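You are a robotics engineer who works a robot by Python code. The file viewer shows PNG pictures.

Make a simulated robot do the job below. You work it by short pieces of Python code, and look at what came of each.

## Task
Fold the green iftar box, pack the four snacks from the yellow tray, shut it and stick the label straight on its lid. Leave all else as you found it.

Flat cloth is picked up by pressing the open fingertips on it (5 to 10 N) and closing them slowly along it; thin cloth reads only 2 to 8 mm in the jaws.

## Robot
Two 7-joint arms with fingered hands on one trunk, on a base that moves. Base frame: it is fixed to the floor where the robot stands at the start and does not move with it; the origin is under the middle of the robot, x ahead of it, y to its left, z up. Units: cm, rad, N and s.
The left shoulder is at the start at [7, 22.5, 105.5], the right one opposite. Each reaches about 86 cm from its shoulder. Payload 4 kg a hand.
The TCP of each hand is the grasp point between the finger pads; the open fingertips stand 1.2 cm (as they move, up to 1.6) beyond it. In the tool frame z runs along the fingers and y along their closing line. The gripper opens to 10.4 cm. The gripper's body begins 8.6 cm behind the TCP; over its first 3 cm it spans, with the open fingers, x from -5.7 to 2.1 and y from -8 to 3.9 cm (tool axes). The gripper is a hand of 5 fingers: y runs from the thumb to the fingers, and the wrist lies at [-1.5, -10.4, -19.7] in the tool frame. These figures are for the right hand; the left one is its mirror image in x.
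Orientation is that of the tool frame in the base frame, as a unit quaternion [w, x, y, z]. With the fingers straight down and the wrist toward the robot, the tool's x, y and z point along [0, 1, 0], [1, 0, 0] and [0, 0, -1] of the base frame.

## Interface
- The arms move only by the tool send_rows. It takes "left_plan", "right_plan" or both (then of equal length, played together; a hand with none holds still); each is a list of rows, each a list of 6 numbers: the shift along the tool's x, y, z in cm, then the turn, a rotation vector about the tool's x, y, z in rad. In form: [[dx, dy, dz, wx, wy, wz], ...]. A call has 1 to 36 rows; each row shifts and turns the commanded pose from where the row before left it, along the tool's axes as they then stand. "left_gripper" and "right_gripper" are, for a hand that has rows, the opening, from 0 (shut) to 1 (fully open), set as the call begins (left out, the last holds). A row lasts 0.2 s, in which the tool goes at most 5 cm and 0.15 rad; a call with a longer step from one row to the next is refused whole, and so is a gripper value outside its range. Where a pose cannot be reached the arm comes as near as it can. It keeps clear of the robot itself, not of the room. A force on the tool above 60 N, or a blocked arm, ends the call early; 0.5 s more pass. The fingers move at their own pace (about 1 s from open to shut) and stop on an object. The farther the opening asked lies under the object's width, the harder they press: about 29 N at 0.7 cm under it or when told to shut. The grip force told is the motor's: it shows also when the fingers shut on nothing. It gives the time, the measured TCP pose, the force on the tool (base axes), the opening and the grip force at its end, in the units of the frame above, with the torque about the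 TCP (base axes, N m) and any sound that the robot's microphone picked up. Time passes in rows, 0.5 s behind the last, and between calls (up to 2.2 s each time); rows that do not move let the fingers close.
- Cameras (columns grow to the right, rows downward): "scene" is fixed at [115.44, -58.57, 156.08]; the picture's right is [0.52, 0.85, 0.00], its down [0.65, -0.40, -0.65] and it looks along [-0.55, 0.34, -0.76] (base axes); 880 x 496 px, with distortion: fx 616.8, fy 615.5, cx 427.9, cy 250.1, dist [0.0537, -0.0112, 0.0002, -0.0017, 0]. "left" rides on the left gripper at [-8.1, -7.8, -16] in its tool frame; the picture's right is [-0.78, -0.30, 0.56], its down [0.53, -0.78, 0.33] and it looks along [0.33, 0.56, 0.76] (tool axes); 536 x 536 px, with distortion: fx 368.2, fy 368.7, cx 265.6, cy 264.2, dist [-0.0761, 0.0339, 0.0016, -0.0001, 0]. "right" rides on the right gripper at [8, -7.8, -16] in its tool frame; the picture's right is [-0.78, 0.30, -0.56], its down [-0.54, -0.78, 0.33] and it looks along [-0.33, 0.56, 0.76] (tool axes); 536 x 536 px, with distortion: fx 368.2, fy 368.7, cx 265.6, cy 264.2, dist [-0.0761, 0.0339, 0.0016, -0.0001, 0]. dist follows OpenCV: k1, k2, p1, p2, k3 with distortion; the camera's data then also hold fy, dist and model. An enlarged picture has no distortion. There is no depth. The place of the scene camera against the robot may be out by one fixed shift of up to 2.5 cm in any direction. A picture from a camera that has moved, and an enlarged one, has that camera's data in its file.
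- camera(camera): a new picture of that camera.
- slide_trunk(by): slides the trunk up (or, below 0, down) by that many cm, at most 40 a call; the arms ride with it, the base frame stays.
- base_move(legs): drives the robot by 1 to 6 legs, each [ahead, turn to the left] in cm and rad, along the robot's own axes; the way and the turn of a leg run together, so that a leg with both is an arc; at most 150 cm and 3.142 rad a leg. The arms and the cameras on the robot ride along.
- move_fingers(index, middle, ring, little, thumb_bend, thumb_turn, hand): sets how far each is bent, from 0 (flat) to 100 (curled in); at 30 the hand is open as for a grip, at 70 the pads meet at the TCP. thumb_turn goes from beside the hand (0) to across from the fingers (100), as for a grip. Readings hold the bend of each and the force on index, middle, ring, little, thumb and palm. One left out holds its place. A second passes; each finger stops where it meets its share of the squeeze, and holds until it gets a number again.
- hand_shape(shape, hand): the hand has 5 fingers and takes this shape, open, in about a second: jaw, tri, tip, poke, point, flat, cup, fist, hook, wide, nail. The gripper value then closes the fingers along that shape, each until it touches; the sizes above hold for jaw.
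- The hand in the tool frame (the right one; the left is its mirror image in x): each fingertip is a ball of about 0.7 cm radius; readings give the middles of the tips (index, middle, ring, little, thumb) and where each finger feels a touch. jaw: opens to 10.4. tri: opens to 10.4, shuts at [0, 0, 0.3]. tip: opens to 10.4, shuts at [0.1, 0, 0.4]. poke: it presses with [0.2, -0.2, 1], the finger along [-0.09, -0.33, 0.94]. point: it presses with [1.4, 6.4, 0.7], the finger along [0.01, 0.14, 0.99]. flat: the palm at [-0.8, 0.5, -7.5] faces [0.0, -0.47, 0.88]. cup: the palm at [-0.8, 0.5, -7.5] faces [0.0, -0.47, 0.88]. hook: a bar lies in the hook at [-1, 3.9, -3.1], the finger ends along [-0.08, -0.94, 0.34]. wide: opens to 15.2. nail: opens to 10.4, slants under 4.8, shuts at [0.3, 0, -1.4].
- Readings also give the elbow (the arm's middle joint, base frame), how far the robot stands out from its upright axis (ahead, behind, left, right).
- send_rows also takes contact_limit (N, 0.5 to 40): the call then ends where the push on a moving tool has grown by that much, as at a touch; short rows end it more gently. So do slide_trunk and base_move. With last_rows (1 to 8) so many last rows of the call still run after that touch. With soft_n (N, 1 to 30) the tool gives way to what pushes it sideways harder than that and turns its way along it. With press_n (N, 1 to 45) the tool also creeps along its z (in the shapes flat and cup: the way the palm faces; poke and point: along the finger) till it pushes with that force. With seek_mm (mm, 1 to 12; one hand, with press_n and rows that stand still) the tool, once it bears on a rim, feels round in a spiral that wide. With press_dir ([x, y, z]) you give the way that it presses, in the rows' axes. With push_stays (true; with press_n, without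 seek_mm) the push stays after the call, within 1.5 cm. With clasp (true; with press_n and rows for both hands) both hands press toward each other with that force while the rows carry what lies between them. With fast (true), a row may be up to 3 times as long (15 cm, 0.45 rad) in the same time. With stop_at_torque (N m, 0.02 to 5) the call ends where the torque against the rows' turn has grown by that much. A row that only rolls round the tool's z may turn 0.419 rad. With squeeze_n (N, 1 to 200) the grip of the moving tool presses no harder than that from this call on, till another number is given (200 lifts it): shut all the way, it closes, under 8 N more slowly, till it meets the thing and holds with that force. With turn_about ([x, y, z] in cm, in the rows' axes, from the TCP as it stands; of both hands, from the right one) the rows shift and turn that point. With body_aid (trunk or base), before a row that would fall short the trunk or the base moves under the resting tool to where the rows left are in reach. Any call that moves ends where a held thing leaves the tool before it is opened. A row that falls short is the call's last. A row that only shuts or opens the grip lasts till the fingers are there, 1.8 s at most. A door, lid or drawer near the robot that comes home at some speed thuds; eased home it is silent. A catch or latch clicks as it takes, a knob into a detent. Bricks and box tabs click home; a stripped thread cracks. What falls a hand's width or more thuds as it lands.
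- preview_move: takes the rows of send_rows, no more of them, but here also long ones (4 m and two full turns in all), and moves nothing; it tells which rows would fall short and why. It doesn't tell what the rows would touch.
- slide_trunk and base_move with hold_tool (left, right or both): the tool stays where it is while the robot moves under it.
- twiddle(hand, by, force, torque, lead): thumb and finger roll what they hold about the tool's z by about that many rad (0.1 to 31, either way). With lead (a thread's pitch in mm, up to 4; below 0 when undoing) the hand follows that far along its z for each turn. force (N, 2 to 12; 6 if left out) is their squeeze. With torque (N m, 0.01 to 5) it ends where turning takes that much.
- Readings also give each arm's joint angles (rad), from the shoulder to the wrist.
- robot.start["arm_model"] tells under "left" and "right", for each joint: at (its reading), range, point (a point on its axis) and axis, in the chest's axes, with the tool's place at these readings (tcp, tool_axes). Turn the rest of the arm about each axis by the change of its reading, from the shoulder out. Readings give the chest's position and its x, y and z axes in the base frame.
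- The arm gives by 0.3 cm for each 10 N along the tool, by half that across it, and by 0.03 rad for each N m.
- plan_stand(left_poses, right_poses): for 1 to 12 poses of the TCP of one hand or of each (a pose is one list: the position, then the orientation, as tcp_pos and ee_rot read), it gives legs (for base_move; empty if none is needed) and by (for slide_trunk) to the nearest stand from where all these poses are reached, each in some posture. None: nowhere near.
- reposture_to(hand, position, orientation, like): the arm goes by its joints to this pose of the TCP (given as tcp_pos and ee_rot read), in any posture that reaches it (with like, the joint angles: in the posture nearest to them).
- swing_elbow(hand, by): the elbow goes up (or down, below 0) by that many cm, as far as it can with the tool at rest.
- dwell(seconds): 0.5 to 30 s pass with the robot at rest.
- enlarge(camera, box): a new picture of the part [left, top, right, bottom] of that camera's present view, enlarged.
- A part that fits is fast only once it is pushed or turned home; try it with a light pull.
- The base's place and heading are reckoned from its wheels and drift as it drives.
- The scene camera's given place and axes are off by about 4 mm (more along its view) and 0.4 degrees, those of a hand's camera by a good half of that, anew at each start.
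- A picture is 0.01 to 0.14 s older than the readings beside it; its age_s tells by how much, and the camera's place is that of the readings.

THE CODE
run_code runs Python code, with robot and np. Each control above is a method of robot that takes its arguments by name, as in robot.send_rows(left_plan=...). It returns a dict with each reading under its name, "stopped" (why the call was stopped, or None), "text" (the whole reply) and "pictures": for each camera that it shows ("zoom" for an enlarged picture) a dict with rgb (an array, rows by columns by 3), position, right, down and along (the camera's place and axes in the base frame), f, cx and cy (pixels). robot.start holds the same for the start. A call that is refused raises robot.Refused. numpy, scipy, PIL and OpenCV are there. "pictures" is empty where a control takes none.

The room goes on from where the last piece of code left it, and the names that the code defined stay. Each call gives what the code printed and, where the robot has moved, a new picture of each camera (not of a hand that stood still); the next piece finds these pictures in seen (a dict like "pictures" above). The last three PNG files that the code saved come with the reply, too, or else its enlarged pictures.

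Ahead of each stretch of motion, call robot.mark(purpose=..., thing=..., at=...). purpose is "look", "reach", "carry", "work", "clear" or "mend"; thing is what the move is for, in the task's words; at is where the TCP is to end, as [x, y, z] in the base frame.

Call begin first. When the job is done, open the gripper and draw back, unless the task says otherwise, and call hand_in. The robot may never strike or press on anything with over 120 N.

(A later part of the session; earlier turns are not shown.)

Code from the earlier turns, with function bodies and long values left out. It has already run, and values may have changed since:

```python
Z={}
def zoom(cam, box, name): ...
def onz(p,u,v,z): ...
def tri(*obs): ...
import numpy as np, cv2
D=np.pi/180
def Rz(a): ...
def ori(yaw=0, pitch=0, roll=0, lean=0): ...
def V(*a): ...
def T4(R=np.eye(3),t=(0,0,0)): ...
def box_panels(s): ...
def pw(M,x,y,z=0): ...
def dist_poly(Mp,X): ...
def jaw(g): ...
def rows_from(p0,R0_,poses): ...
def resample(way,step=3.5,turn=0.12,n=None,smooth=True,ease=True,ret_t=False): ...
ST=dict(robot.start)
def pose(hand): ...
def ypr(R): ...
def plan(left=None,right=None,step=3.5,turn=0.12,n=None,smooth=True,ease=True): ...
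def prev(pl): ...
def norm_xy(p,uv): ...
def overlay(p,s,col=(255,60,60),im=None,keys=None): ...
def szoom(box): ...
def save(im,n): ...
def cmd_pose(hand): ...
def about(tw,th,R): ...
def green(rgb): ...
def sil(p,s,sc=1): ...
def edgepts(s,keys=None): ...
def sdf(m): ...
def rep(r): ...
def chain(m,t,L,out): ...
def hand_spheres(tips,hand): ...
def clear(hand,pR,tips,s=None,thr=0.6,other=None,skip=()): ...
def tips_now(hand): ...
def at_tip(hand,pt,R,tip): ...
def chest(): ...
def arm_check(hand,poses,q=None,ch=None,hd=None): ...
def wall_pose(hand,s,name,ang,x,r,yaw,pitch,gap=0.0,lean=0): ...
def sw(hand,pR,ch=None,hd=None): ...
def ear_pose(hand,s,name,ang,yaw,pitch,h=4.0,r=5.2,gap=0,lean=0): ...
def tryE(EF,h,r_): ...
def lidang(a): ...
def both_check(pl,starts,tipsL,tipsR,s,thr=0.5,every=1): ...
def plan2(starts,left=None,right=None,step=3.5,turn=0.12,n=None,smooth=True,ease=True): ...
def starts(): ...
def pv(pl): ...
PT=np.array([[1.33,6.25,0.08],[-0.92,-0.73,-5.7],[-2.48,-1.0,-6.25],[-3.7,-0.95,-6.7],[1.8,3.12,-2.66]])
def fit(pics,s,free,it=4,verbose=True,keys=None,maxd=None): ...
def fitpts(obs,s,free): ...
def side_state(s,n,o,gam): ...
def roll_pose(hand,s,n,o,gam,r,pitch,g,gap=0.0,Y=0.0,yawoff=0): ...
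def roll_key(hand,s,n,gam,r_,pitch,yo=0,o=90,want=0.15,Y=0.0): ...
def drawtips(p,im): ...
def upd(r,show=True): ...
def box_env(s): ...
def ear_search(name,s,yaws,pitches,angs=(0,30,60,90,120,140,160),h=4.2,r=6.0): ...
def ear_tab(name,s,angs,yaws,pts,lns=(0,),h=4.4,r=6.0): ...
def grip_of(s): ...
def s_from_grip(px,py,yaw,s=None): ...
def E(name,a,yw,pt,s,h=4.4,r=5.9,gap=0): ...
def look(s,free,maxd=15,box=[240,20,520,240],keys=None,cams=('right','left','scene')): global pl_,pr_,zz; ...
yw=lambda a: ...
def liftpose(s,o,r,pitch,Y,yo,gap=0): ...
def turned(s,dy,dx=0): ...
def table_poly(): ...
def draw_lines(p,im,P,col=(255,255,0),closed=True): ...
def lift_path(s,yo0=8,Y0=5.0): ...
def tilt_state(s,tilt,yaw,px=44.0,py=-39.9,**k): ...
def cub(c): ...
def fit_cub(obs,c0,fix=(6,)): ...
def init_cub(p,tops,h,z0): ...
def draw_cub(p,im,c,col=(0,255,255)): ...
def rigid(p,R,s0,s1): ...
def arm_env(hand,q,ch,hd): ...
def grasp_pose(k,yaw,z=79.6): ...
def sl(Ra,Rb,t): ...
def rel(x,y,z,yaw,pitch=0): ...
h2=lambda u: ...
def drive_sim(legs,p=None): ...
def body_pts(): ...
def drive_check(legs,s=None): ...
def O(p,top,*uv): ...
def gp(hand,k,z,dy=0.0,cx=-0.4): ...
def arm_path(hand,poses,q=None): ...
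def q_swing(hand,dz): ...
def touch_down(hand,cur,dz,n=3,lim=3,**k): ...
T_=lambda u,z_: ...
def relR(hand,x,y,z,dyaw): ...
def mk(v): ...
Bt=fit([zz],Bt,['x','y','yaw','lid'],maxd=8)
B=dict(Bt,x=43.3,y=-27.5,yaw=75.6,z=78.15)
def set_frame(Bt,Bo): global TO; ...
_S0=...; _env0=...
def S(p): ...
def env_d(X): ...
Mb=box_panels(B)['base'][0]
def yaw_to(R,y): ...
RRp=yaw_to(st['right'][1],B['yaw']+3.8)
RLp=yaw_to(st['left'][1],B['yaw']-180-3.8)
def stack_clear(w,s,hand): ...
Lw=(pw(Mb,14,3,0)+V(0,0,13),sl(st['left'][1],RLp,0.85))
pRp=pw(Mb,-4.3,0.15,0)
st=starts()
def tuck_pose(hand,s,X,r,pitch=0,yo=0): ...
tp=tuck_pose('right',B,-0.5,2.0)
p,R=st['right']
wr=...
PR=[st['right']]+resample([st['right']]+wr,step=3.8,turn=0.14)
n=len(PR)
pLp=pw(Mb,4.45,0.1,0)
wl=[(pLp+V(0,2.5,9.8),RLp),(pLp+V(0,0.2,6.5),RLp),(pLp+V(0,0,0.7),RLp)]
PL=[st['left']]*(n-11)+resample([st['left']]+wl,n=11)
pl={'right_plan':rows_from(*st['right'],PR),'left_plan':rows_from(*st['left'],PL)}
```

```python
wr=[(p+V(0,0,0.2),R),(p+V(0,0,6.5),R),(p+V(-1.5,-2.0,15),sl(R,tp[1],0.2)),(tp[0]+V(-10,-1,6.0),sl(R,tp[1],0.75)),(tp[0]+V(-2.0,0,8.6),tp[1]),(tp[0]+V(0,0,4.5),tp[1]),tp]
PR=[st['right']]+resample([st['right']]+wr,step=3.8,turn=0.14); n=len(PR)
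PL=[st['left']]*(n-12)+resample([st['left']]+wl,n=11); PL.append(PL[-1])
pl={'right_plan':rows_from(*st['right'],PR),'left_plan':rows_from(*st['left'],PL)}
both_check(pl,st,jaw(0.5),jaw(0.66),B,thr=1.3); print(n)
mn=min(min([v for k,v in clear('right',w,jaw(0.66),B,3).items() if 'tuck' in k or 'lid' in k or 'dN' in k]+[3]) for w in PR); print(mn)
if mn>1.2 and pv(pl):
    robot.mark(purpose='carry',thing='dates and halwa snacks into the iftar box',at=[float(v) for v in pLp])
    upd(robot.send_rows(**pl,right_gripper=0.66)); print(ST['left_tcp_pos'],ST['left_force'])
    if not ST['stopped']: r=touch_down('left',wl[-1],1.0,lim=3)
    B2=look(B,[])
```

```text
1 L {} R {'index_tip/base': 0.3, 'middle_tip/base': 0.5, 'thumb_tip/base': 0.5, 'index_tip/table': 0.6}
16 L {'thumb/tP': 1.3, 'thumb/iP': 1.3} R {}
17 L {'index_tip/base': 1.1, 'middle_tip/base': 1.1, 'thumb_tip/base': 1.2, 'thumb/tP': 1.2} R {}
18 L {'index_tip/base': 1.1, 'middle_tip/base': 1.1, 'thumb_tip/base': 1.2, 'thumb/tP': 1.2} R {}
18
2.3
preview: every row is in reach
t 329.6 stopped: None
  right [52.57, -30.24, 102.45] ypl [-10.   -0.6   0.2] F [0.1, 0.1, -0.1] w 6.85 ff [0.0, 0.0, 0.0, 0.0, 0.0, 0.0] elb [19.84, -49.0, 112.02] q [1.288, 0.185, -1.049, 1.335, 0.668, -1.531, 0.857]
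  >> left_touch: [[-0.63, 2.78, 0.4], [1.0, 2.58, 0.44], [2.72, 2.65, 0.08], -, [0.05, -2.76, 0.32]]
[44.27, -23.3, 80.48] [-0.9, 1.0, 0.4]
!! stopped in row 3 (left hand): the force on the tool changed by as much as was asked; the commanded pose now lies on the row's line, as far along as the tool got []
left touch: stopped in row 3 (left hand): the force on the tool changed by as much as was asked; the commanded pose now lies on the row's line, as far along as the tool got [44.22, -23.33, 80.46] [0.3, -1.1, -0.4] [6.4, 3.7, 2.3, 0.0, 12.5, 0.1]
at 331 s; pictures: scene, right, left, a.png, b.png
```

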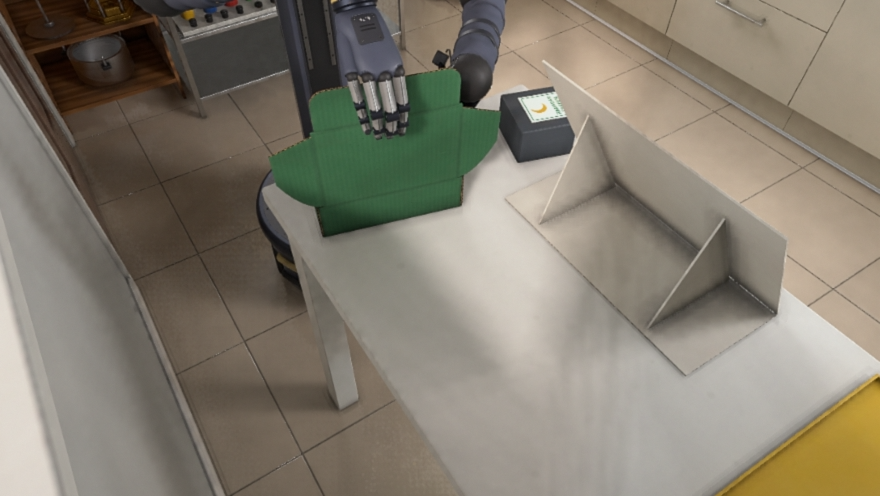

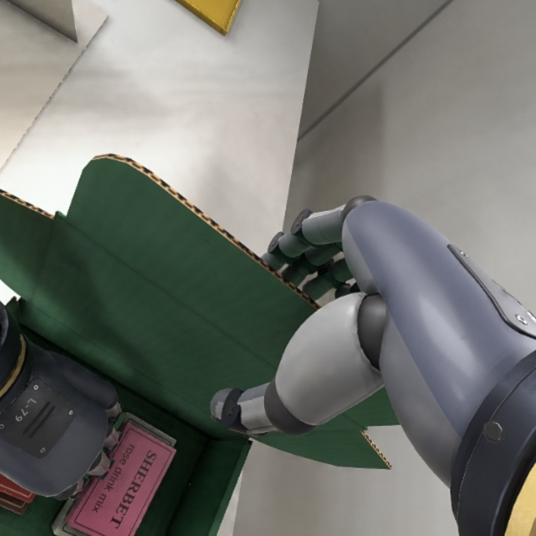

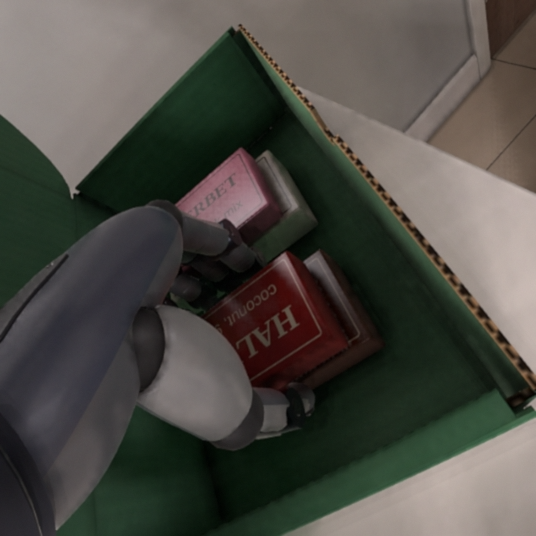

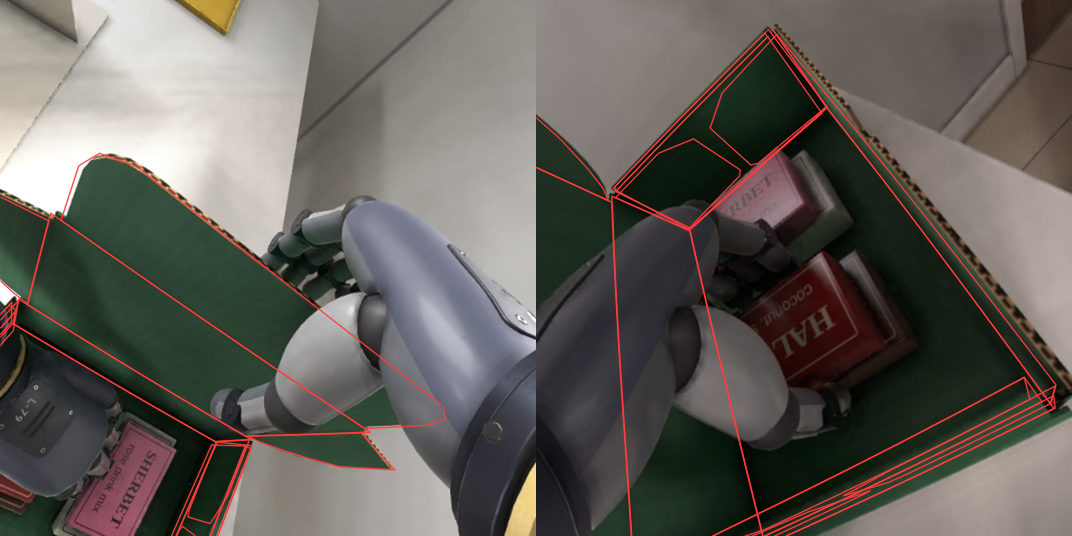

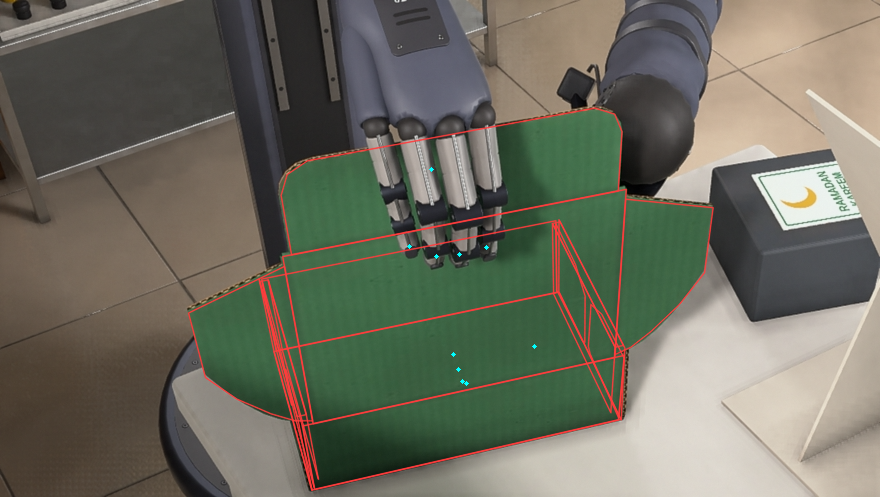

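```python
a=zoom('left',[160,130,420,450],'t_l1'); c=zoom('right',[0,330,206,536],'t_r')
g_=lambda im:np.uint8(255*(im/255.)**0.6)
save(cv2.resize(g_(a['rgb']),None,fx=2,fy=2,interpolation=cv2.INTER_CUBIC),'a'); save(cv2.resize(g_(c['rgb']),None,fx=2,fy=2,interpolation=cv2.INTER_CUBIC),'b')
print(ST['left_touch'],ST['left_ft_torque'],ST['left_force'],ST['left_fingertips'],ypr(pose('left')[1]),cmd_pose('left')[0])
```

```text
t_l1 (536, 536, 3) 602.6 226.5 224.6
t_r (536, 536, 3) 910.2 683.7 -162.2
[[-0.59, 2.75, 0.36], [0.95, 2.57, 0.46], [2.76, 2.62, 0.1], None, [-0.04, -2.84, 0.28]] [0.0, -0.09, 0.03] [0.3, -1.1, -0.4] [[-0.64, 3.1, 0.32], [0.94, 3.05, 0.43], [2.68, 3.11, 0.12], [4.29, 3.05, -1.2], [0.0, -3.31, 0.3]] [-107.72    0.37   -0.87] [ 44.17 -23.26  80.43]
at 331 s; pictures: scene, t_r.png, a.png, b.png
```

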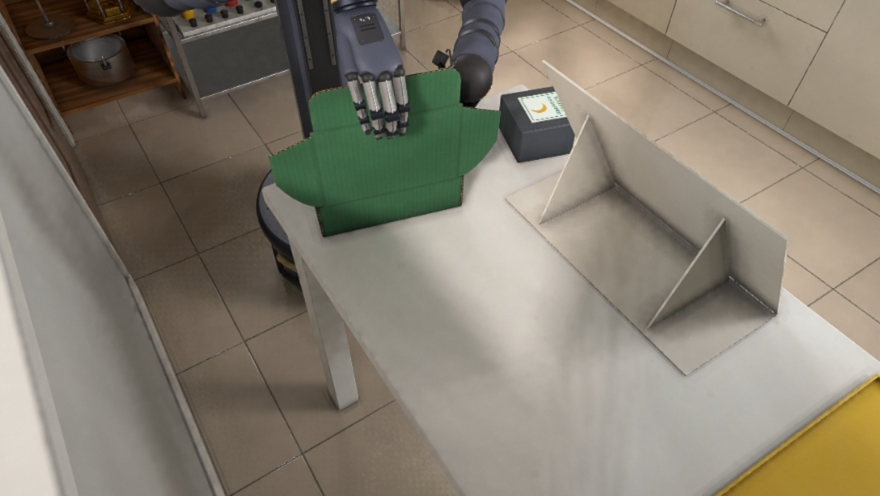

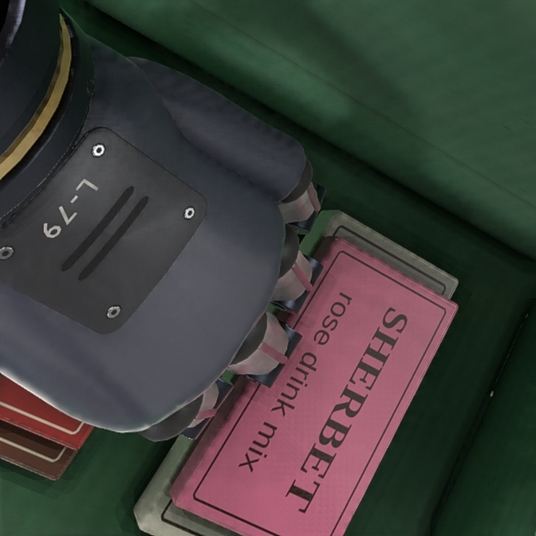

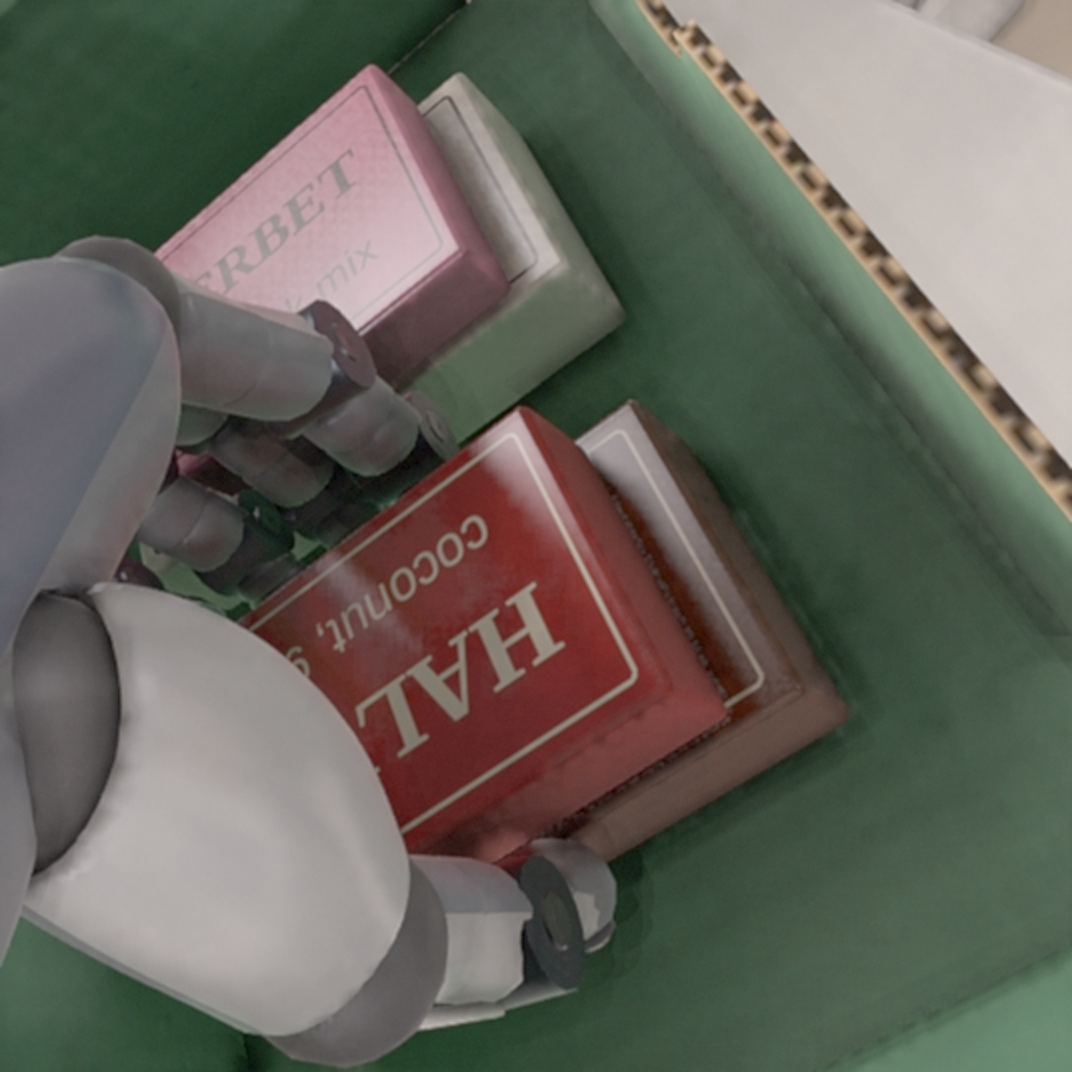

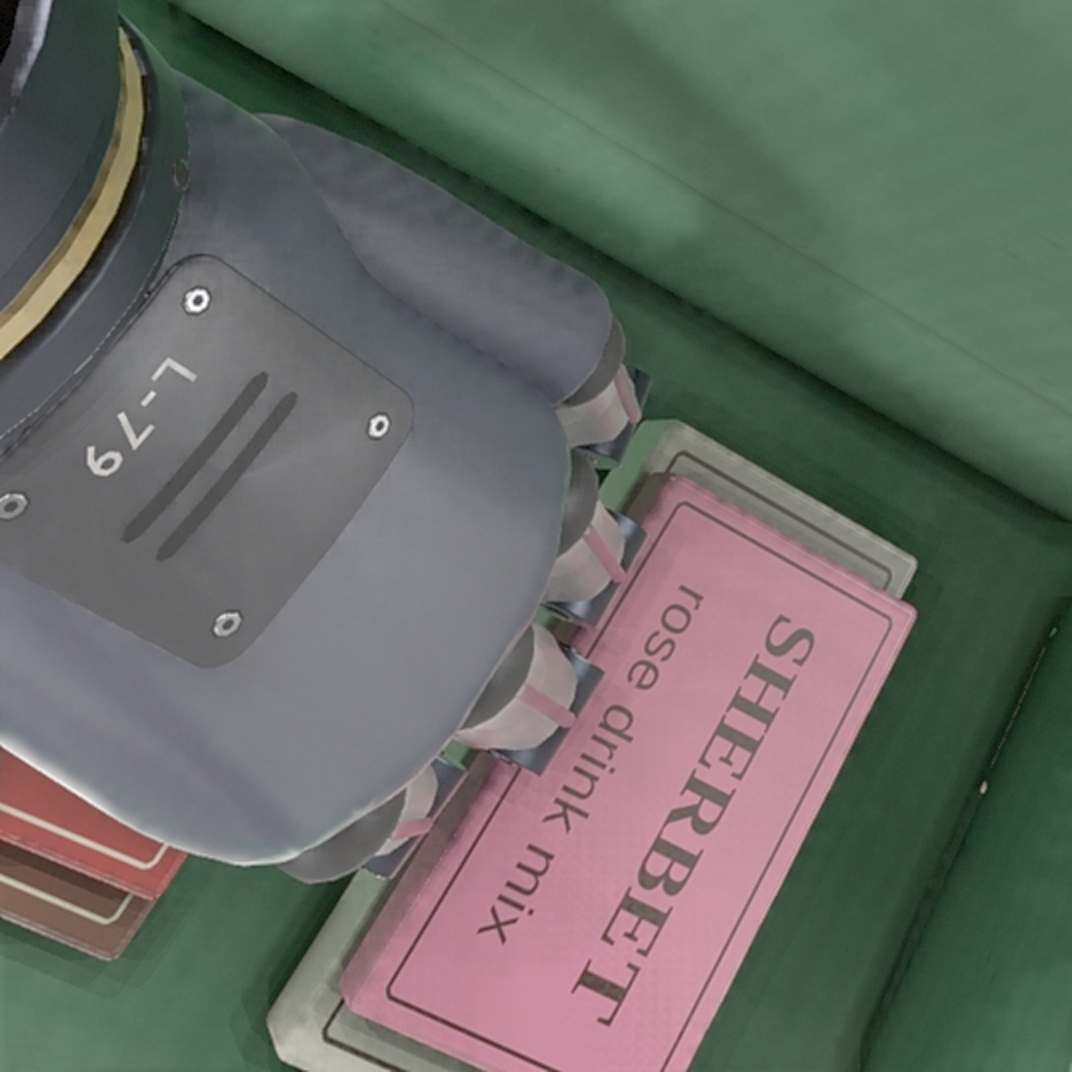

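```python
a,c=Z['t_l1'],Z['t_r']
for k,u,v in(('dates front top',(632,399),(112,960)),('halwa front top',(520,405),(153,900)),('cutlets front top',(561,262),(281,1060)),('sherbet front top',(459,254),(352,1003)),('cutlets front bot',(626,316),(266,1022))):
    X,e=tri((a,*h2(u)),(c,*h2(v))); print(k,X,e,((X-Mb[:3,3])@Mb[:3,:3]).round(2))
for u in[(849,712),(615,860)]: print(((onz(a,*h2(u),78.25)-Mb[:3,3])@Mb[:3,:3]).round(2))
pL,RL=pose('left'); print(((np.array(ST['left_fingertips'])@RL.T+pL-Mb[:3,3])@Mb[:3,:3]).round(2))
```

```text
dates front top [ 39.51 -24.79  80.01] [0.25, 0.25] [1.68 4.34 1.86]
halwa front top [ 40.66 -24.8   82.12] [0.21, 0.21] [1.96 3.23 3.97]
cutlets front top [ 38.53 -27.57  80.5 ] [0.22, 0.22] [-1.25  4.6   2.35]
sherbet front top [ 39.6  -28.01  82.09] [0.23, 0.23] [-1.41  3.46  3.94]
cutlets front bot [ 38.47 -27.57  78.05] [0.29, 0.29] [-1.27  4.66 -0.1 ]
[7.2  4.65 0.1 ]
[7.32 0.23 0.1 ]
[[ 1.21  0.97  2.02]
 [ 1.17 -0.61  1.89]
 [ 1.01 -2.35  2.17]
 [ 0.98 -3.98  3.46]
 [ 7.57 -0.04  1.99]]
at 331 s; pictures: none, as the robot has not moved
```

```python
def ear_tab2(hand,name,s,angs,yaws,pts,h,r,other=None):
    for pt in pts:
        for yw in yaws:
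            row=[];why=[]
            for ang in angs:
                w=ear_pose(hand,s,name,ang,yw,pt,h=h,r=r)
                c=clear(hand,w,PT,dict(s,**{name:ang}),3.0,other)
                c2=c.get('index/'+name,3)
                c={k:v for k,v in c.items() if not(k.startswith('index') and k.endswith(name))}
                row.append(min(c.values()) if c else 3)
                if row[-1]<0.8: why.append(list(c)[0])
            print(' ',pt,yw,row,why[:3])
oth=('right',pose('right'),jaw(0.03))
ear_tab2('left','dP',B,(0,30,60,90,120,145,168),(-70,-55,-40,-25,-10),(5,15,25),10.5,5.2,oth)
```

```text
5 -70 [-0.8, -0.8, 0.5, 2.8, 3, 2.6, 0.5] ['palm/sign', 'palm/sign', 'palm/sign']
  5 -55 [-1.0, -0.7, 1.7, 2.4, 3, 2.8, 1.1] ['palm/sign', 'palm/sign']
  5 -40 [-0.6, 1.0, 1.5, 2.1, 2.8, 2.9, 1.1] ['palm/sign']
  5 -25 [1.0, 1.4, 1.3, 1.8, 2.5, 2.9, 1.1] []
  5 -10 [1.8, 1.7, 1.3, 1.5, 2.1, 2.7, 1.1] []
  15 -70 [-1.5, -1.2, 0.4, 2.7, 3, 2.9, 1.1] ['palm/sign', 'palm/sign', 'palm/sign']
  15 -55 [-1.3, -0.3, 2.0, 2.8, 3, 2.9, 1.1] ['palm/sign', 'palm/sign']
  15 -40 [-0.2, 1.6, 1.8, 2.4, 3, 2.9, 1.1] ['palm/sign']
  15 -25 [1.8, 1.7, 1.6, 2.1, 2.8, 2.9, 1.1] []
  15 -10 [2.1, 2.0, 1.6, 1.8, 2.4, 2.9, 1.1] []
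  25 -70 [-1.5, -1.2, 0.6, 3.0, 3, 2.9, 1.1] ['palm/sign', 'palm/sign', 'palm/sign']
  25 -55 [-1.3, 0.3, 2.3, 3.0, 3, 2.9, 1.1] ['palm/sign', 'palm/sign']
  25 -40 [0.5, 1.8, 2.0, 2.6, 3, 2.9, 1.1] ['palm/sign']
  25 -25 [2.4, 1.9, 1.9, 2.3, 3, 2.9, 1.1] []
  25 -10 [2.3, 2.2, 1.8, 2.0, 2.6, 2.9, 1.1] []
at 331 s; pictures: none, as the robot has not moved
```

```python
st=starts(); p,R=st['left']; Xb=Mb[:3,0]
Rd_=ori(-10,18)
stage=(pw(Mb,13,4,20.5),Rd_)
wl=[(p+Xb*0.3+V(0,0,0.3),R),(p+Xb*0.3+V(0,0,6.5),R),(pw(Mb,7.5,2,14),sl(R,Rd_,0.25)),stage]
PL=[(p+Xb*0.25,R)]+resample([(p+Xb*0.25,R)]+wl,step=3.8,turn=0.14); n=len(PL)
pR,RR=st['right']
PR=[st['right']]*(n-3)+[(pR-V(0,0,d),RR) for d in(0.3,0.6,0.8)]
pl={'left_plan':rows_from(*st['left'],PL),'right_plan':rows_from(*st['right'],PR)}
both_check(pl,st,jaw(0.64),jaw(0.03),B,thr=1.2,every=2); print(n,sw('left',stage),pR)
print(clear('left',stage,PT,B,4,oth))
if pv(pl):
    robot.mark(purpose='clear',thing='snacks in the iftar box; right hand steadies the lid',at=[float(v) for v in stage[0]])
    upd(robot.send_rows(**pl,left_gripper=0.64,right_gripper=0,squeeze_n=200))
    robot.mark(purpose='reach',thing='left dust flap of the lid',at=[float(v) for v in ear_pose('left',B,'dP',0,-10,18,h=10.5,r=5.2,gap=0.8)[0]])
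    upd(robot.hand_shape(shape='point',hand='left'),False)
    B2=look(B,['x','y','yaw','lid','tuck'],cams=('right','left','scene'))
```

```text
1 L {'thumb/tP': 0.8, 'thumb/iP': 0.8, 'index_tip/base': 1.1, 'middle_tip/base': 1.1} R {'thumb_tip/tuck': -0.2, 'thumb/tuck': 0.2, 'index_tip/tuck': 0.4, 'middle_tip/tuck': 0.5}
3 L {} R {'thumb_tip/tuck': -0.2, 'thumb/tuck': 0.2, 'index_tip/tuck': 0.4, 'middle_tip/tuck': 0.5}
5 L {} R {'thumb_tip/tuck': -0.2, 'thumb/tuck': 0.2, 'index_tip/tuck': 0.4, 'middle_tip/tuck': 0.5}
7 L {} R {'thumb_tip/tuck': -0.2, 'thumb/tuck': 0.2, 'index_tip/tuck': 0.4, 'middle_tip/tuck': 0.5}
9 L {} R {'thumb_tip/tuck': -0.2, 'thumb/tuck': 0.2, 'index_tip/tuck': 0.4, 'middle_tip/tuck': 0.5}
11 L {} R {'thumb_tip/tuck': -0.2, 'thumb/tuck': 0.2, 'index_tip/tuck': 0.4, 'middle_tip/tuck': 0.5}
13 L {} R {'thumb_tip/tuck': -0.2, 'thumb/tuck': 0.2, 'index_tip/tuck': 0.4, 'middle_tip/tuck': 0.5}
15 L {} R {'thumb_tip/tuck': -0.2, 'thumb/tuck': 0.2, 'thumb_tip/lid': 0.4, 'index_tip/tuck': 0.4}
17 L {} R {'thumb_tip/tuck': -0.3, 'thumb_tip/lid': -0.0, 'thumb/tuck': 0.2, 'index_tip/tuck': 0.4}
17 31.8 [ 52.52 -30.25 102.51]
{}
preview: every row is in reach
t 334.9 stopped: None
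  right [52.42, -30.4, 102.45] ypl [-9.7 -0.3  0.2] F [0.1, -1.8, 11.0] w 0.0 ff [15.7, 7.5, 5.4, 1.7, 30.5, 0.0] elb [19.65, -48.9, 111.82] q [1.283, 0.188, -1.049, 1.34, 0.663, -1.522, 0.852]
  >> right_touch: [[0.56, 0.06, 0.41], [-1.01, -0.22, 0.29], [-2.68, -0.3, 0.11], [-4.19, -0.43, -1.27], [0.04, -0.48, 0.24]]
{'x': 43.32, 'y': -27.45, 'yaw': 75.74, 'lid': 1.89, 'tuck': -2.54} median err px 0.79 n 487
at 337 s; pictures: scene, right, left, a.png, b.png
```

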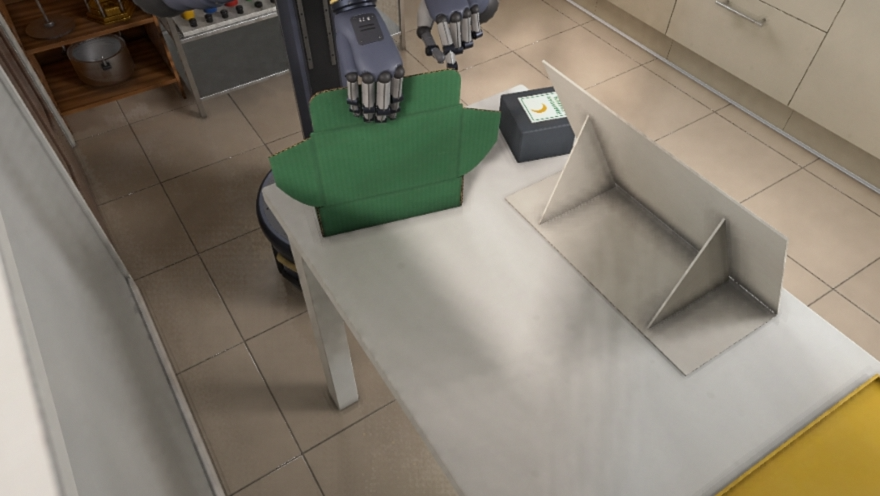

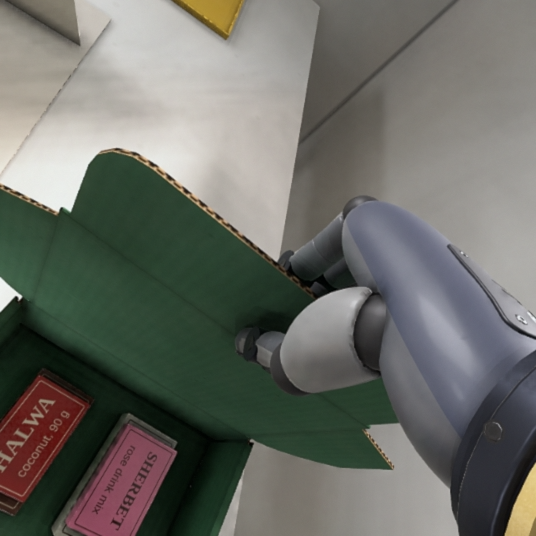

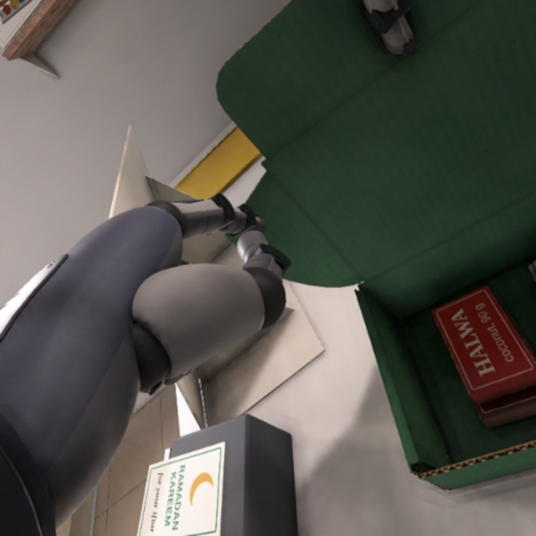

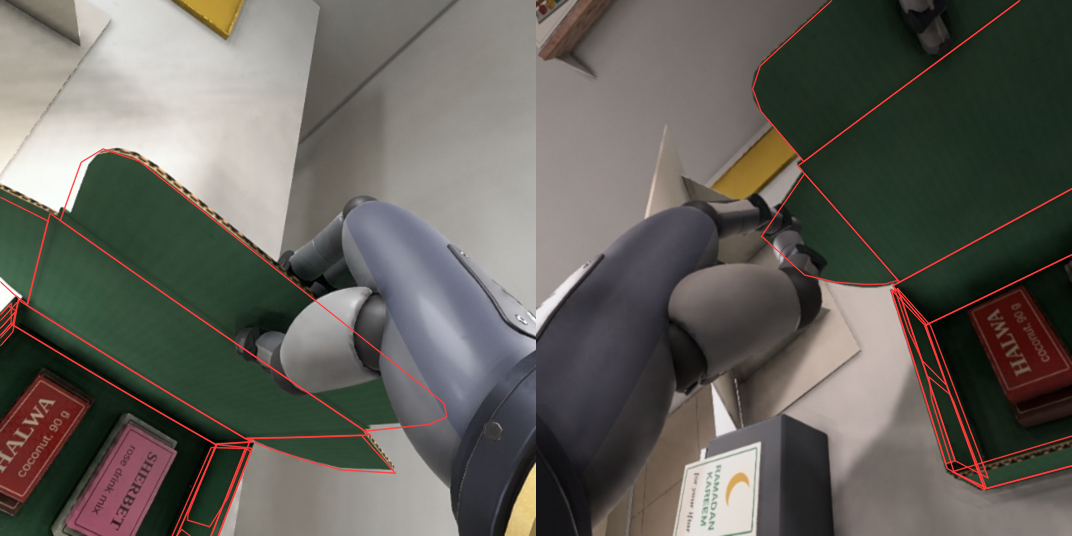

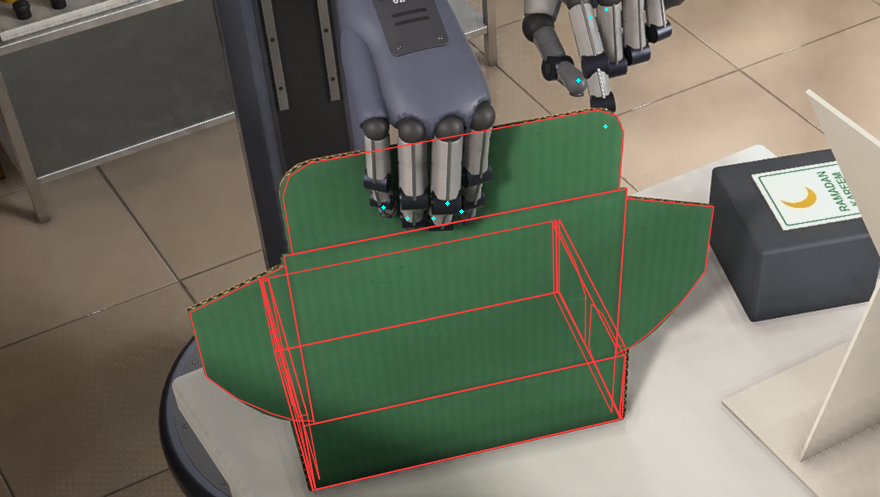

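```python
B=B2; Mb=box_panels(B)['base'][0]; st=starts(); print(ST['left_fingertips'])
def F(hand,name,a,yw,pt,s,h=10.4,r=5.2,gap=0): return ear_pose(hand,s,name,a,yw,pt,h=h,r=r,gap=gap)
a0=F('left','dP',0,-10,18,B,gap=0.9)
app=[(a0[0]+V(-3.5,0,5.2),a0[1]),(a0[0]+V(-0.3,0,4.0),a0[1]),a0]
P1=resample([st['left']]+app,step=3.0,turn=0.12)
angs=np.linspace(8,142,11)
P2=[F('left','dP',a,-10-a/20,18,B,r=5.2-0.3*np.sin(a*D)) for a in angs]
oth=('right',pose('right'),jaw(0.0))
for i,(w,s) in enumerate(zip(P1+P2,[B]*len(P1)+[dict(B,dP=a) for a in angs])):
    c=clear('left',w,PT,s,2.0,oth); print(i,round(s.get('dP',0)),w[0].round(1),dict(list(c.items())[:5]), min([v for k,v in clear('left',w,PT,None,9).items() if 'sign' in k]+[9]))
pl={'left_plan':rows_from(*st['left'],P1+P2)}
Rd=(st['right'][0]-V(0,0,0.25),st['right'][1]); pl['right_plan']=rows_from(*st['right'],[Rd]*len(pl['left_plan']))
ok=pv(pl)
```

```text
[[-1.38, 6.49, -0.1], [1.05, -0.71, -5.52], [2.44, -1.12, -5.72], [3.87, -1.09, -6.24], [-1.87, 3.38, -2.67]]
0 0 [ 44.1 -13.3  98.9] {} 9
1 0 [ 46.6 -12.3  99.1] {} 8.5
2 0 [ 49.3 -11.8  99. ] {'index_tip/dP': 1.7} 5.9
3 0 [ 51.7 -11.8  98. ] {'index_tip/dP': 1.2, 'index/dP': 1.6} 3.7
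4 0 [ 52.  -11.8  95.3] {'index/dP': 0.2, 'index_tip/dP': 0.8, 'thumb_tip/dP': 1.4} 3.3
5 0 [ 52.  -11.8  93.9] {'index/dP': -0.5, 'index_tip/dP': 0.9, 'thumb_tip/dP': 1.3} 3.7
6 8 [ 50.5 -11.4  94. ] {'index/dP': -1.0, 'index_tip/dP': 0.0} 4.7
7 21 [ 49.3 -11.2  94. ] {'index/dP': -0.9, 'index_tip/dP': 0.0} 5.6
8 35 [ 48.2 -11.3  94.1] {'index/dP': -0.8, 'index_tip/dP': 0.0, 'thumb_tip/dP': 1.9} 6.6
9 48 [ 47.1 -11.6  94.1] {'index/dP': -0.8, 'index_tip/dP': 0.0, 'thumb_tip/dP': 1.6} 7.7
10 62 [ 46.2 -12.2  94.1] {'index/dP': -0.6, 'index_tip/dP': 0.0, 'thumb_tip/dP': 1.5} 8.7
11 75 [ 45.4 -12.9  94.2] {'index/dP': -0.4, 'index_tip/dP': 0.0, 'thumb_tip/dP': 1.5} 9
12 88 [ 44.8 -13.9  94.2] {'index/dP': -0.2, 'index_tip/dP': 0.0, 'thumb_tip/dP': 1.6} 9
13 102 [ 44.4 -14.9  94.2] {'index/dP': -0.0, 'index_tip/dP': 0.0, 'thumb_tip/dP': 1.9} 9
14 115 [ 44.3 -16.   94.2] {'index_tip/dP': 0.0, 'index/dP': 0.1} 9
15 129 [ 44.5 -17.1  94.2] {'index_tip/dP': 0.0, 'index/dP': 0.2} 9
16 142 [ 44.9 -18.2  94.1] {'index_tip/dP': 0.0, 'index/dP': 0.2} 9
preview: every row is in reach
at 337 s; pictures: scene
```

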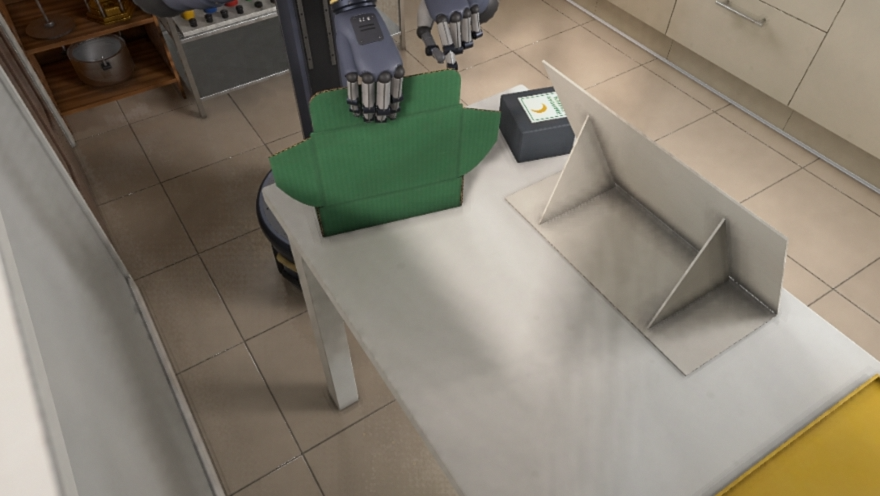

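```python
def flap_path(hand,name,s,st0,sg,yb):
    # sg=+1 for the left hand, -1 for the right; yb = yaw that faces the lid
    yw=lambda a:yb+sg*np.interp(a,[0,90,170],[10,2,-4]); pt=lambda a:np.interp(a,[0,50,130,170],[4,6,16,20]); hh=lambda a:np.interp(a,[0,90],[11.2,10.6])
    G_=lambda a,gap=0,dh=0:F(hand,name,a,yw(a),pt(a),s,h=hh(a)+dh,r=5.1-0.3*np.sin(a*D),gap=gap)
    a0=G_(0,0.9); f=Rz(yb)@V(1,0,0)
    app=[(a0[0]-f*3.5+V(0,0,4.4),a0[1]),(a0[0]-f*0.2+V(0,0,3.3),a0[1]),a0]
    return resample([st0]+app,step=3.0,turn=0.12),G_
yb=B['yaw']-90
P1,G_=flap_path('left','dP',B,st['left'],1,yb); P2=[G_(a) for a in angs]
for i,(w,s) in enumerate(zip(P1+P2+[G_(155),G_(168)],[B]*len(P1)+[dict(B,dP=a) for a in list(angs)+[155,168]])):
    c=clear('left',w,PT,s,2.0,oth); print(i,round(s.get('dP',0)),w[0].round(1),dict(list(c.items())[:5]), min([v for k,v in clear('left',w,PT,None,9).items() if 'sign' in k]+[9]))
pl={'left_plan':rows_from(*st['left'],P1+P2)}; pl['right_plan']=rows_from(*st['right'],[Rd]*len(pl['left_plan']))
ok=pv(pl)
```

```text
0 0 [ 43.9 -13.3  99.3] {} 9
1 0 [ 46.2 -12.1 100.2] {} 8.4
2 0 [ 48.2 -11.6 100.6] {} 6.1
3 0 [ 50.8 -12.2 100. ] {'cam/otherhand': 0.9, 'index_tip/dP': 1.4, 'index/dP': 2.0} 4.2
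4 0 [ 51.6 -12.5  97.6] {'index/dP': 0.8, 'index_tip/dP': 0.8, 'thumb_tip/dP': 1.5, 'cam/otherhand': 2.0} 3.2
5 0 [ 51.6 -12.5  96.2] {'index/dP': 0.5, 'thumb_tip/dP': 0.8, 'index_tip/dP': 0.9, 'thumb/dP': 1.5} 3.0
6 8 [ 50.  -12.   96.2] {'index/dP': -0.4, 'index_tip/dP': 0.0, 'thumb_tip/dP': 1.8} 3.7
7 21 [ 48.9 -11.8  96.1] {'index/dP': -0.4, 'index_tip/dP': 0.0, 'thumb_tip/dP': 1.9} 4.6
8 35 [ 47.8 -11.8  96. ] {'index/dP': -0.5, 'index_tip/dP': 0.0, 'thumb_tip/dP': 1.7} 5.6
9 48 [ 46.8 -12.   95.9] {'index/dP': -0.4, 'index_tip/dP': 0.0, 'thumb_tip/dP': 1.4} 6.6
10 62 [ 45.9 -12.5  95.6] {'index/dP': -0.4, 'index_tip/dP': 0.0, 'thumb_tip/dP': 1.2, 'thumb/dP': 1.9} 7.8
11 75 [ 45.1 -13.2  95.4] {'index/dP': -0.3, 'index_tip/dP': 0.0, 'thumb_tip/dP': 1.1, 'thumb/dP': 1.9} 8.9
12 88 [ 44.6 -14.1  95.1] {'index/dP': -0.2, 'index_tip/dP': 0.0, 'thumb_tip/dP': 1.3} 9
13 102 [ 44.3 -15.1  95. ] {'index/dP': -0.1, 'index_tip/dP': 0.0, 'thumb_tip/dP': 1.6} 9
14 115 [ 44.3 -16.1  94.8] {'index/dP': 0.0, 'index_tip/dP': 0.0} 9
15 129 [ 44.5 -17.2  94.6] {'index_tip/dP': 0.0, 'index/dP': 0.1} 9
16 142 [ 44.9 -18.2  94.4] {'index_tip/dP': 0.0, 'index/dP': 0.2} 9
17 155 [ 45.6 -19.1  94.2] {'index_tip/dP': 0.0, 'index/dP': 0.2} 9
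18 168 [ 46.5 -19.8  94.1] {'index_tip/dP': 0.0, 'index/dP': 0.3, 'index_tip/lid': 1.1, 'index/lid': 1.3} 9
preview: every row is in reach
at 337 s; pictures: scene
```

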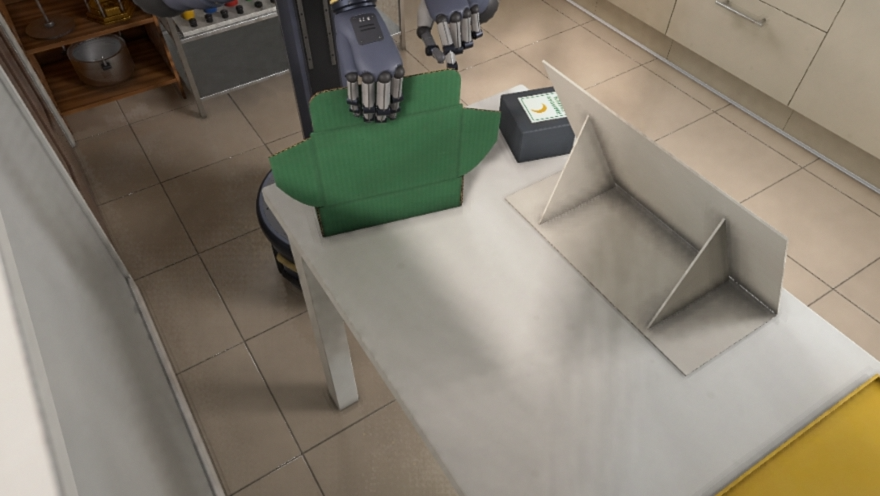

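```python
P1[3]=(P1[3][0]+V(0,0.6,0),P1[3][1])
pl={'left_plan':rows_from(*st['left'],P1+P2)}; pl['right_plan']=rows_from(*st['right'],[Rd]*len(pl['left_plan']))
robot.mark(purpose='work',thing='fold the left dust flap of the lid in',at=[float(v) for v in G_(168)[0]])
upd(robot.send_rows(**pl)); print(ST['left_tcp_pos'],ST['left_force'],ST['left_finger forces'])
B2=look(dict(B,dP=142),['x','y','yaw','lid','tuck'],cams=('right','left','scene'))
```

```text
t 340.4 stopped: None
  right [52.51, -30.33, 102.45] ypl [-9.7 -0.   0.5] F [0.5, -2.6, 13.1] w 0.0 ff [16.4, 8.2, 5.4, 1.5, 31.0, 0.0] elb [19.94, -49.11, 111.77] q [1.283, 0.187, -1.047, 1.335, 0.663, -1.518, 0.852]
  >> left_touch: [[-1.77, 6.36, 0.65], -, -, -, -] | right_touch: [[0.64, -0.18, 0.48], [-0.95, -0.17, 0.38], [-2.7, -0.28, -0.02], [-4.19, -0.41, -1.25], [-0.07, -0.43, 0.24]]
[44.82, -18.21, 94.53] [-0.5, 2.0, -0.8] [1.6, 0.0, 0.0, 0.1, 0.0, 0.0]
{'x': 43.31, 'y': -27.5, 'yaw': 75.48, 'lid': 0.69, 'tuck': 2.5} median err px 0.83 n 545
at 341 s; pictures: scene, left, a.png, b.png
```

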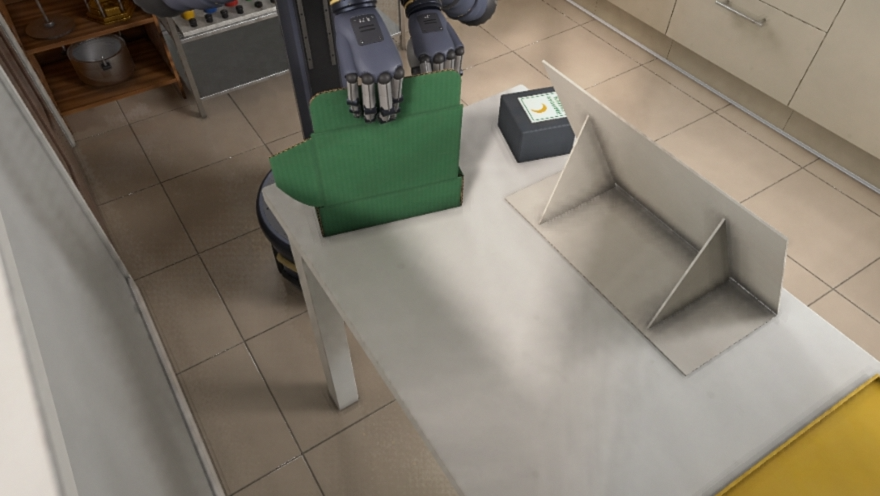

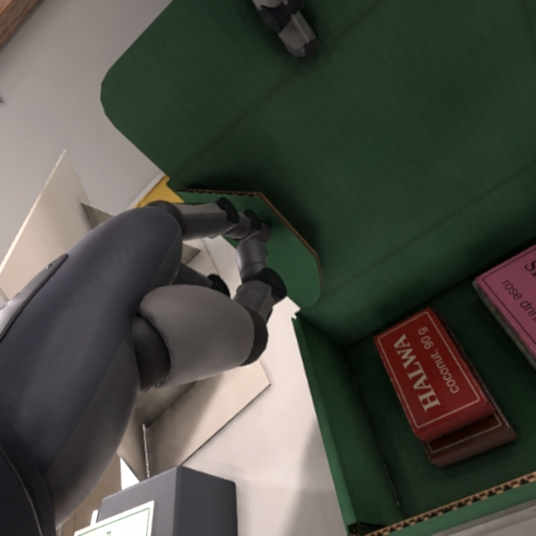

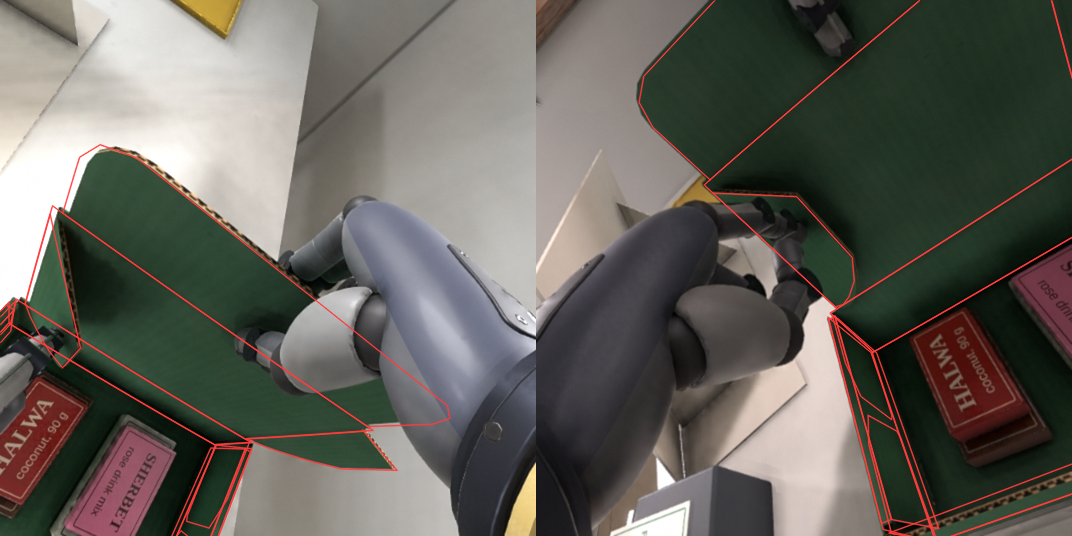

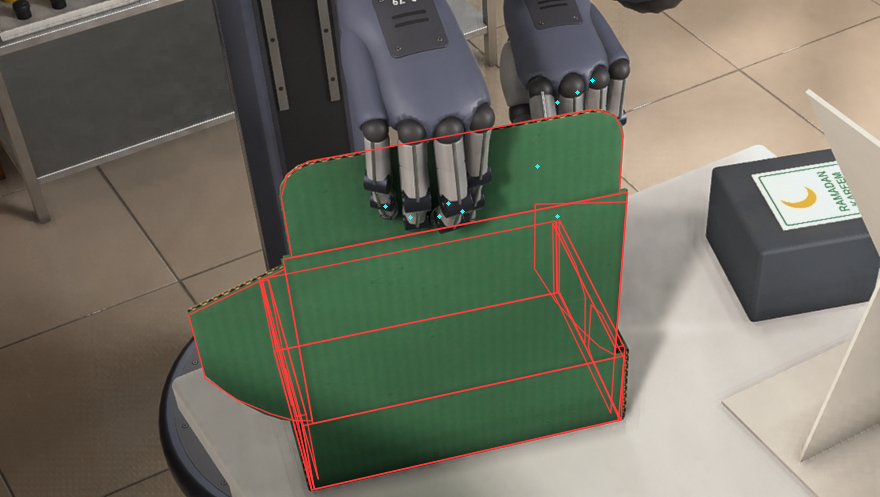

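```python
cur=P2[-1]; W=[G_(a) for a in(153,163,172)]
r=robot.send_rows(left_plan=rows_from(*cur,W),contact_limit=4); upd(r,False); print(r['stopped'],ST['left_tcp_pos'],ST['left_force'],ST['left_finger forces'])
Bm=look(dict(B,dP=168),[]); zc=zoom('left',[150,130,370,350],'tmp'); save(overlay(zc,Bm,im=np.uint8(255*(zc['rgb']/255.)**0.6),keys=['dP']),'c')
cur=cmd_pose('left')
W=[G_(155,dh=0.4),G_(135,dh=1.2),G_(112,dh=2.2),G_(88,dh=3.6)]
last=(W[-1][0]+Mb[:3,:3]@V(1.0,1.0,2.0),W[-1][1]); W.append(last)
robot.mark(purpose='clear',thing='left dust flap of the lid',at=[float(v) for v in last[0]])
for w,a in zip(W,(155,135,112,90,90)): print(dict(list(clear('left',w,PT,dict(B,dP=a),2.0,oth).items())[:4]))
upd(robot.send_rows(left_plan=rows_from(*cur,W)),False)
B2=look(dict(B,dP=92),['dP'],cams=('right','left','scene'))
```

```text
None [46.71, -20.1, 94.28] [-0.9, 1.2, -0.1] [1.7, 0.0, 0.0, 0.1, 0.0, 0.0]
tmp (536, 536, 3) 881.8 281.6 327.8
{'index_tip/dP': 0.0, 'index/dP': 0.2}
{'index_tip/dP': 0.0, 'index/dP': 0.2}
{'index_tip/dP': 0.0, 'index/dP': 0.3}
{'index_tip/dP': 0.7, 'index/dP': 1.3}
{}
{'dP': 88.09} median err px 0.8 n 492
at 344 s; pictures: scene, left, c.png, a.png, b.png
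```

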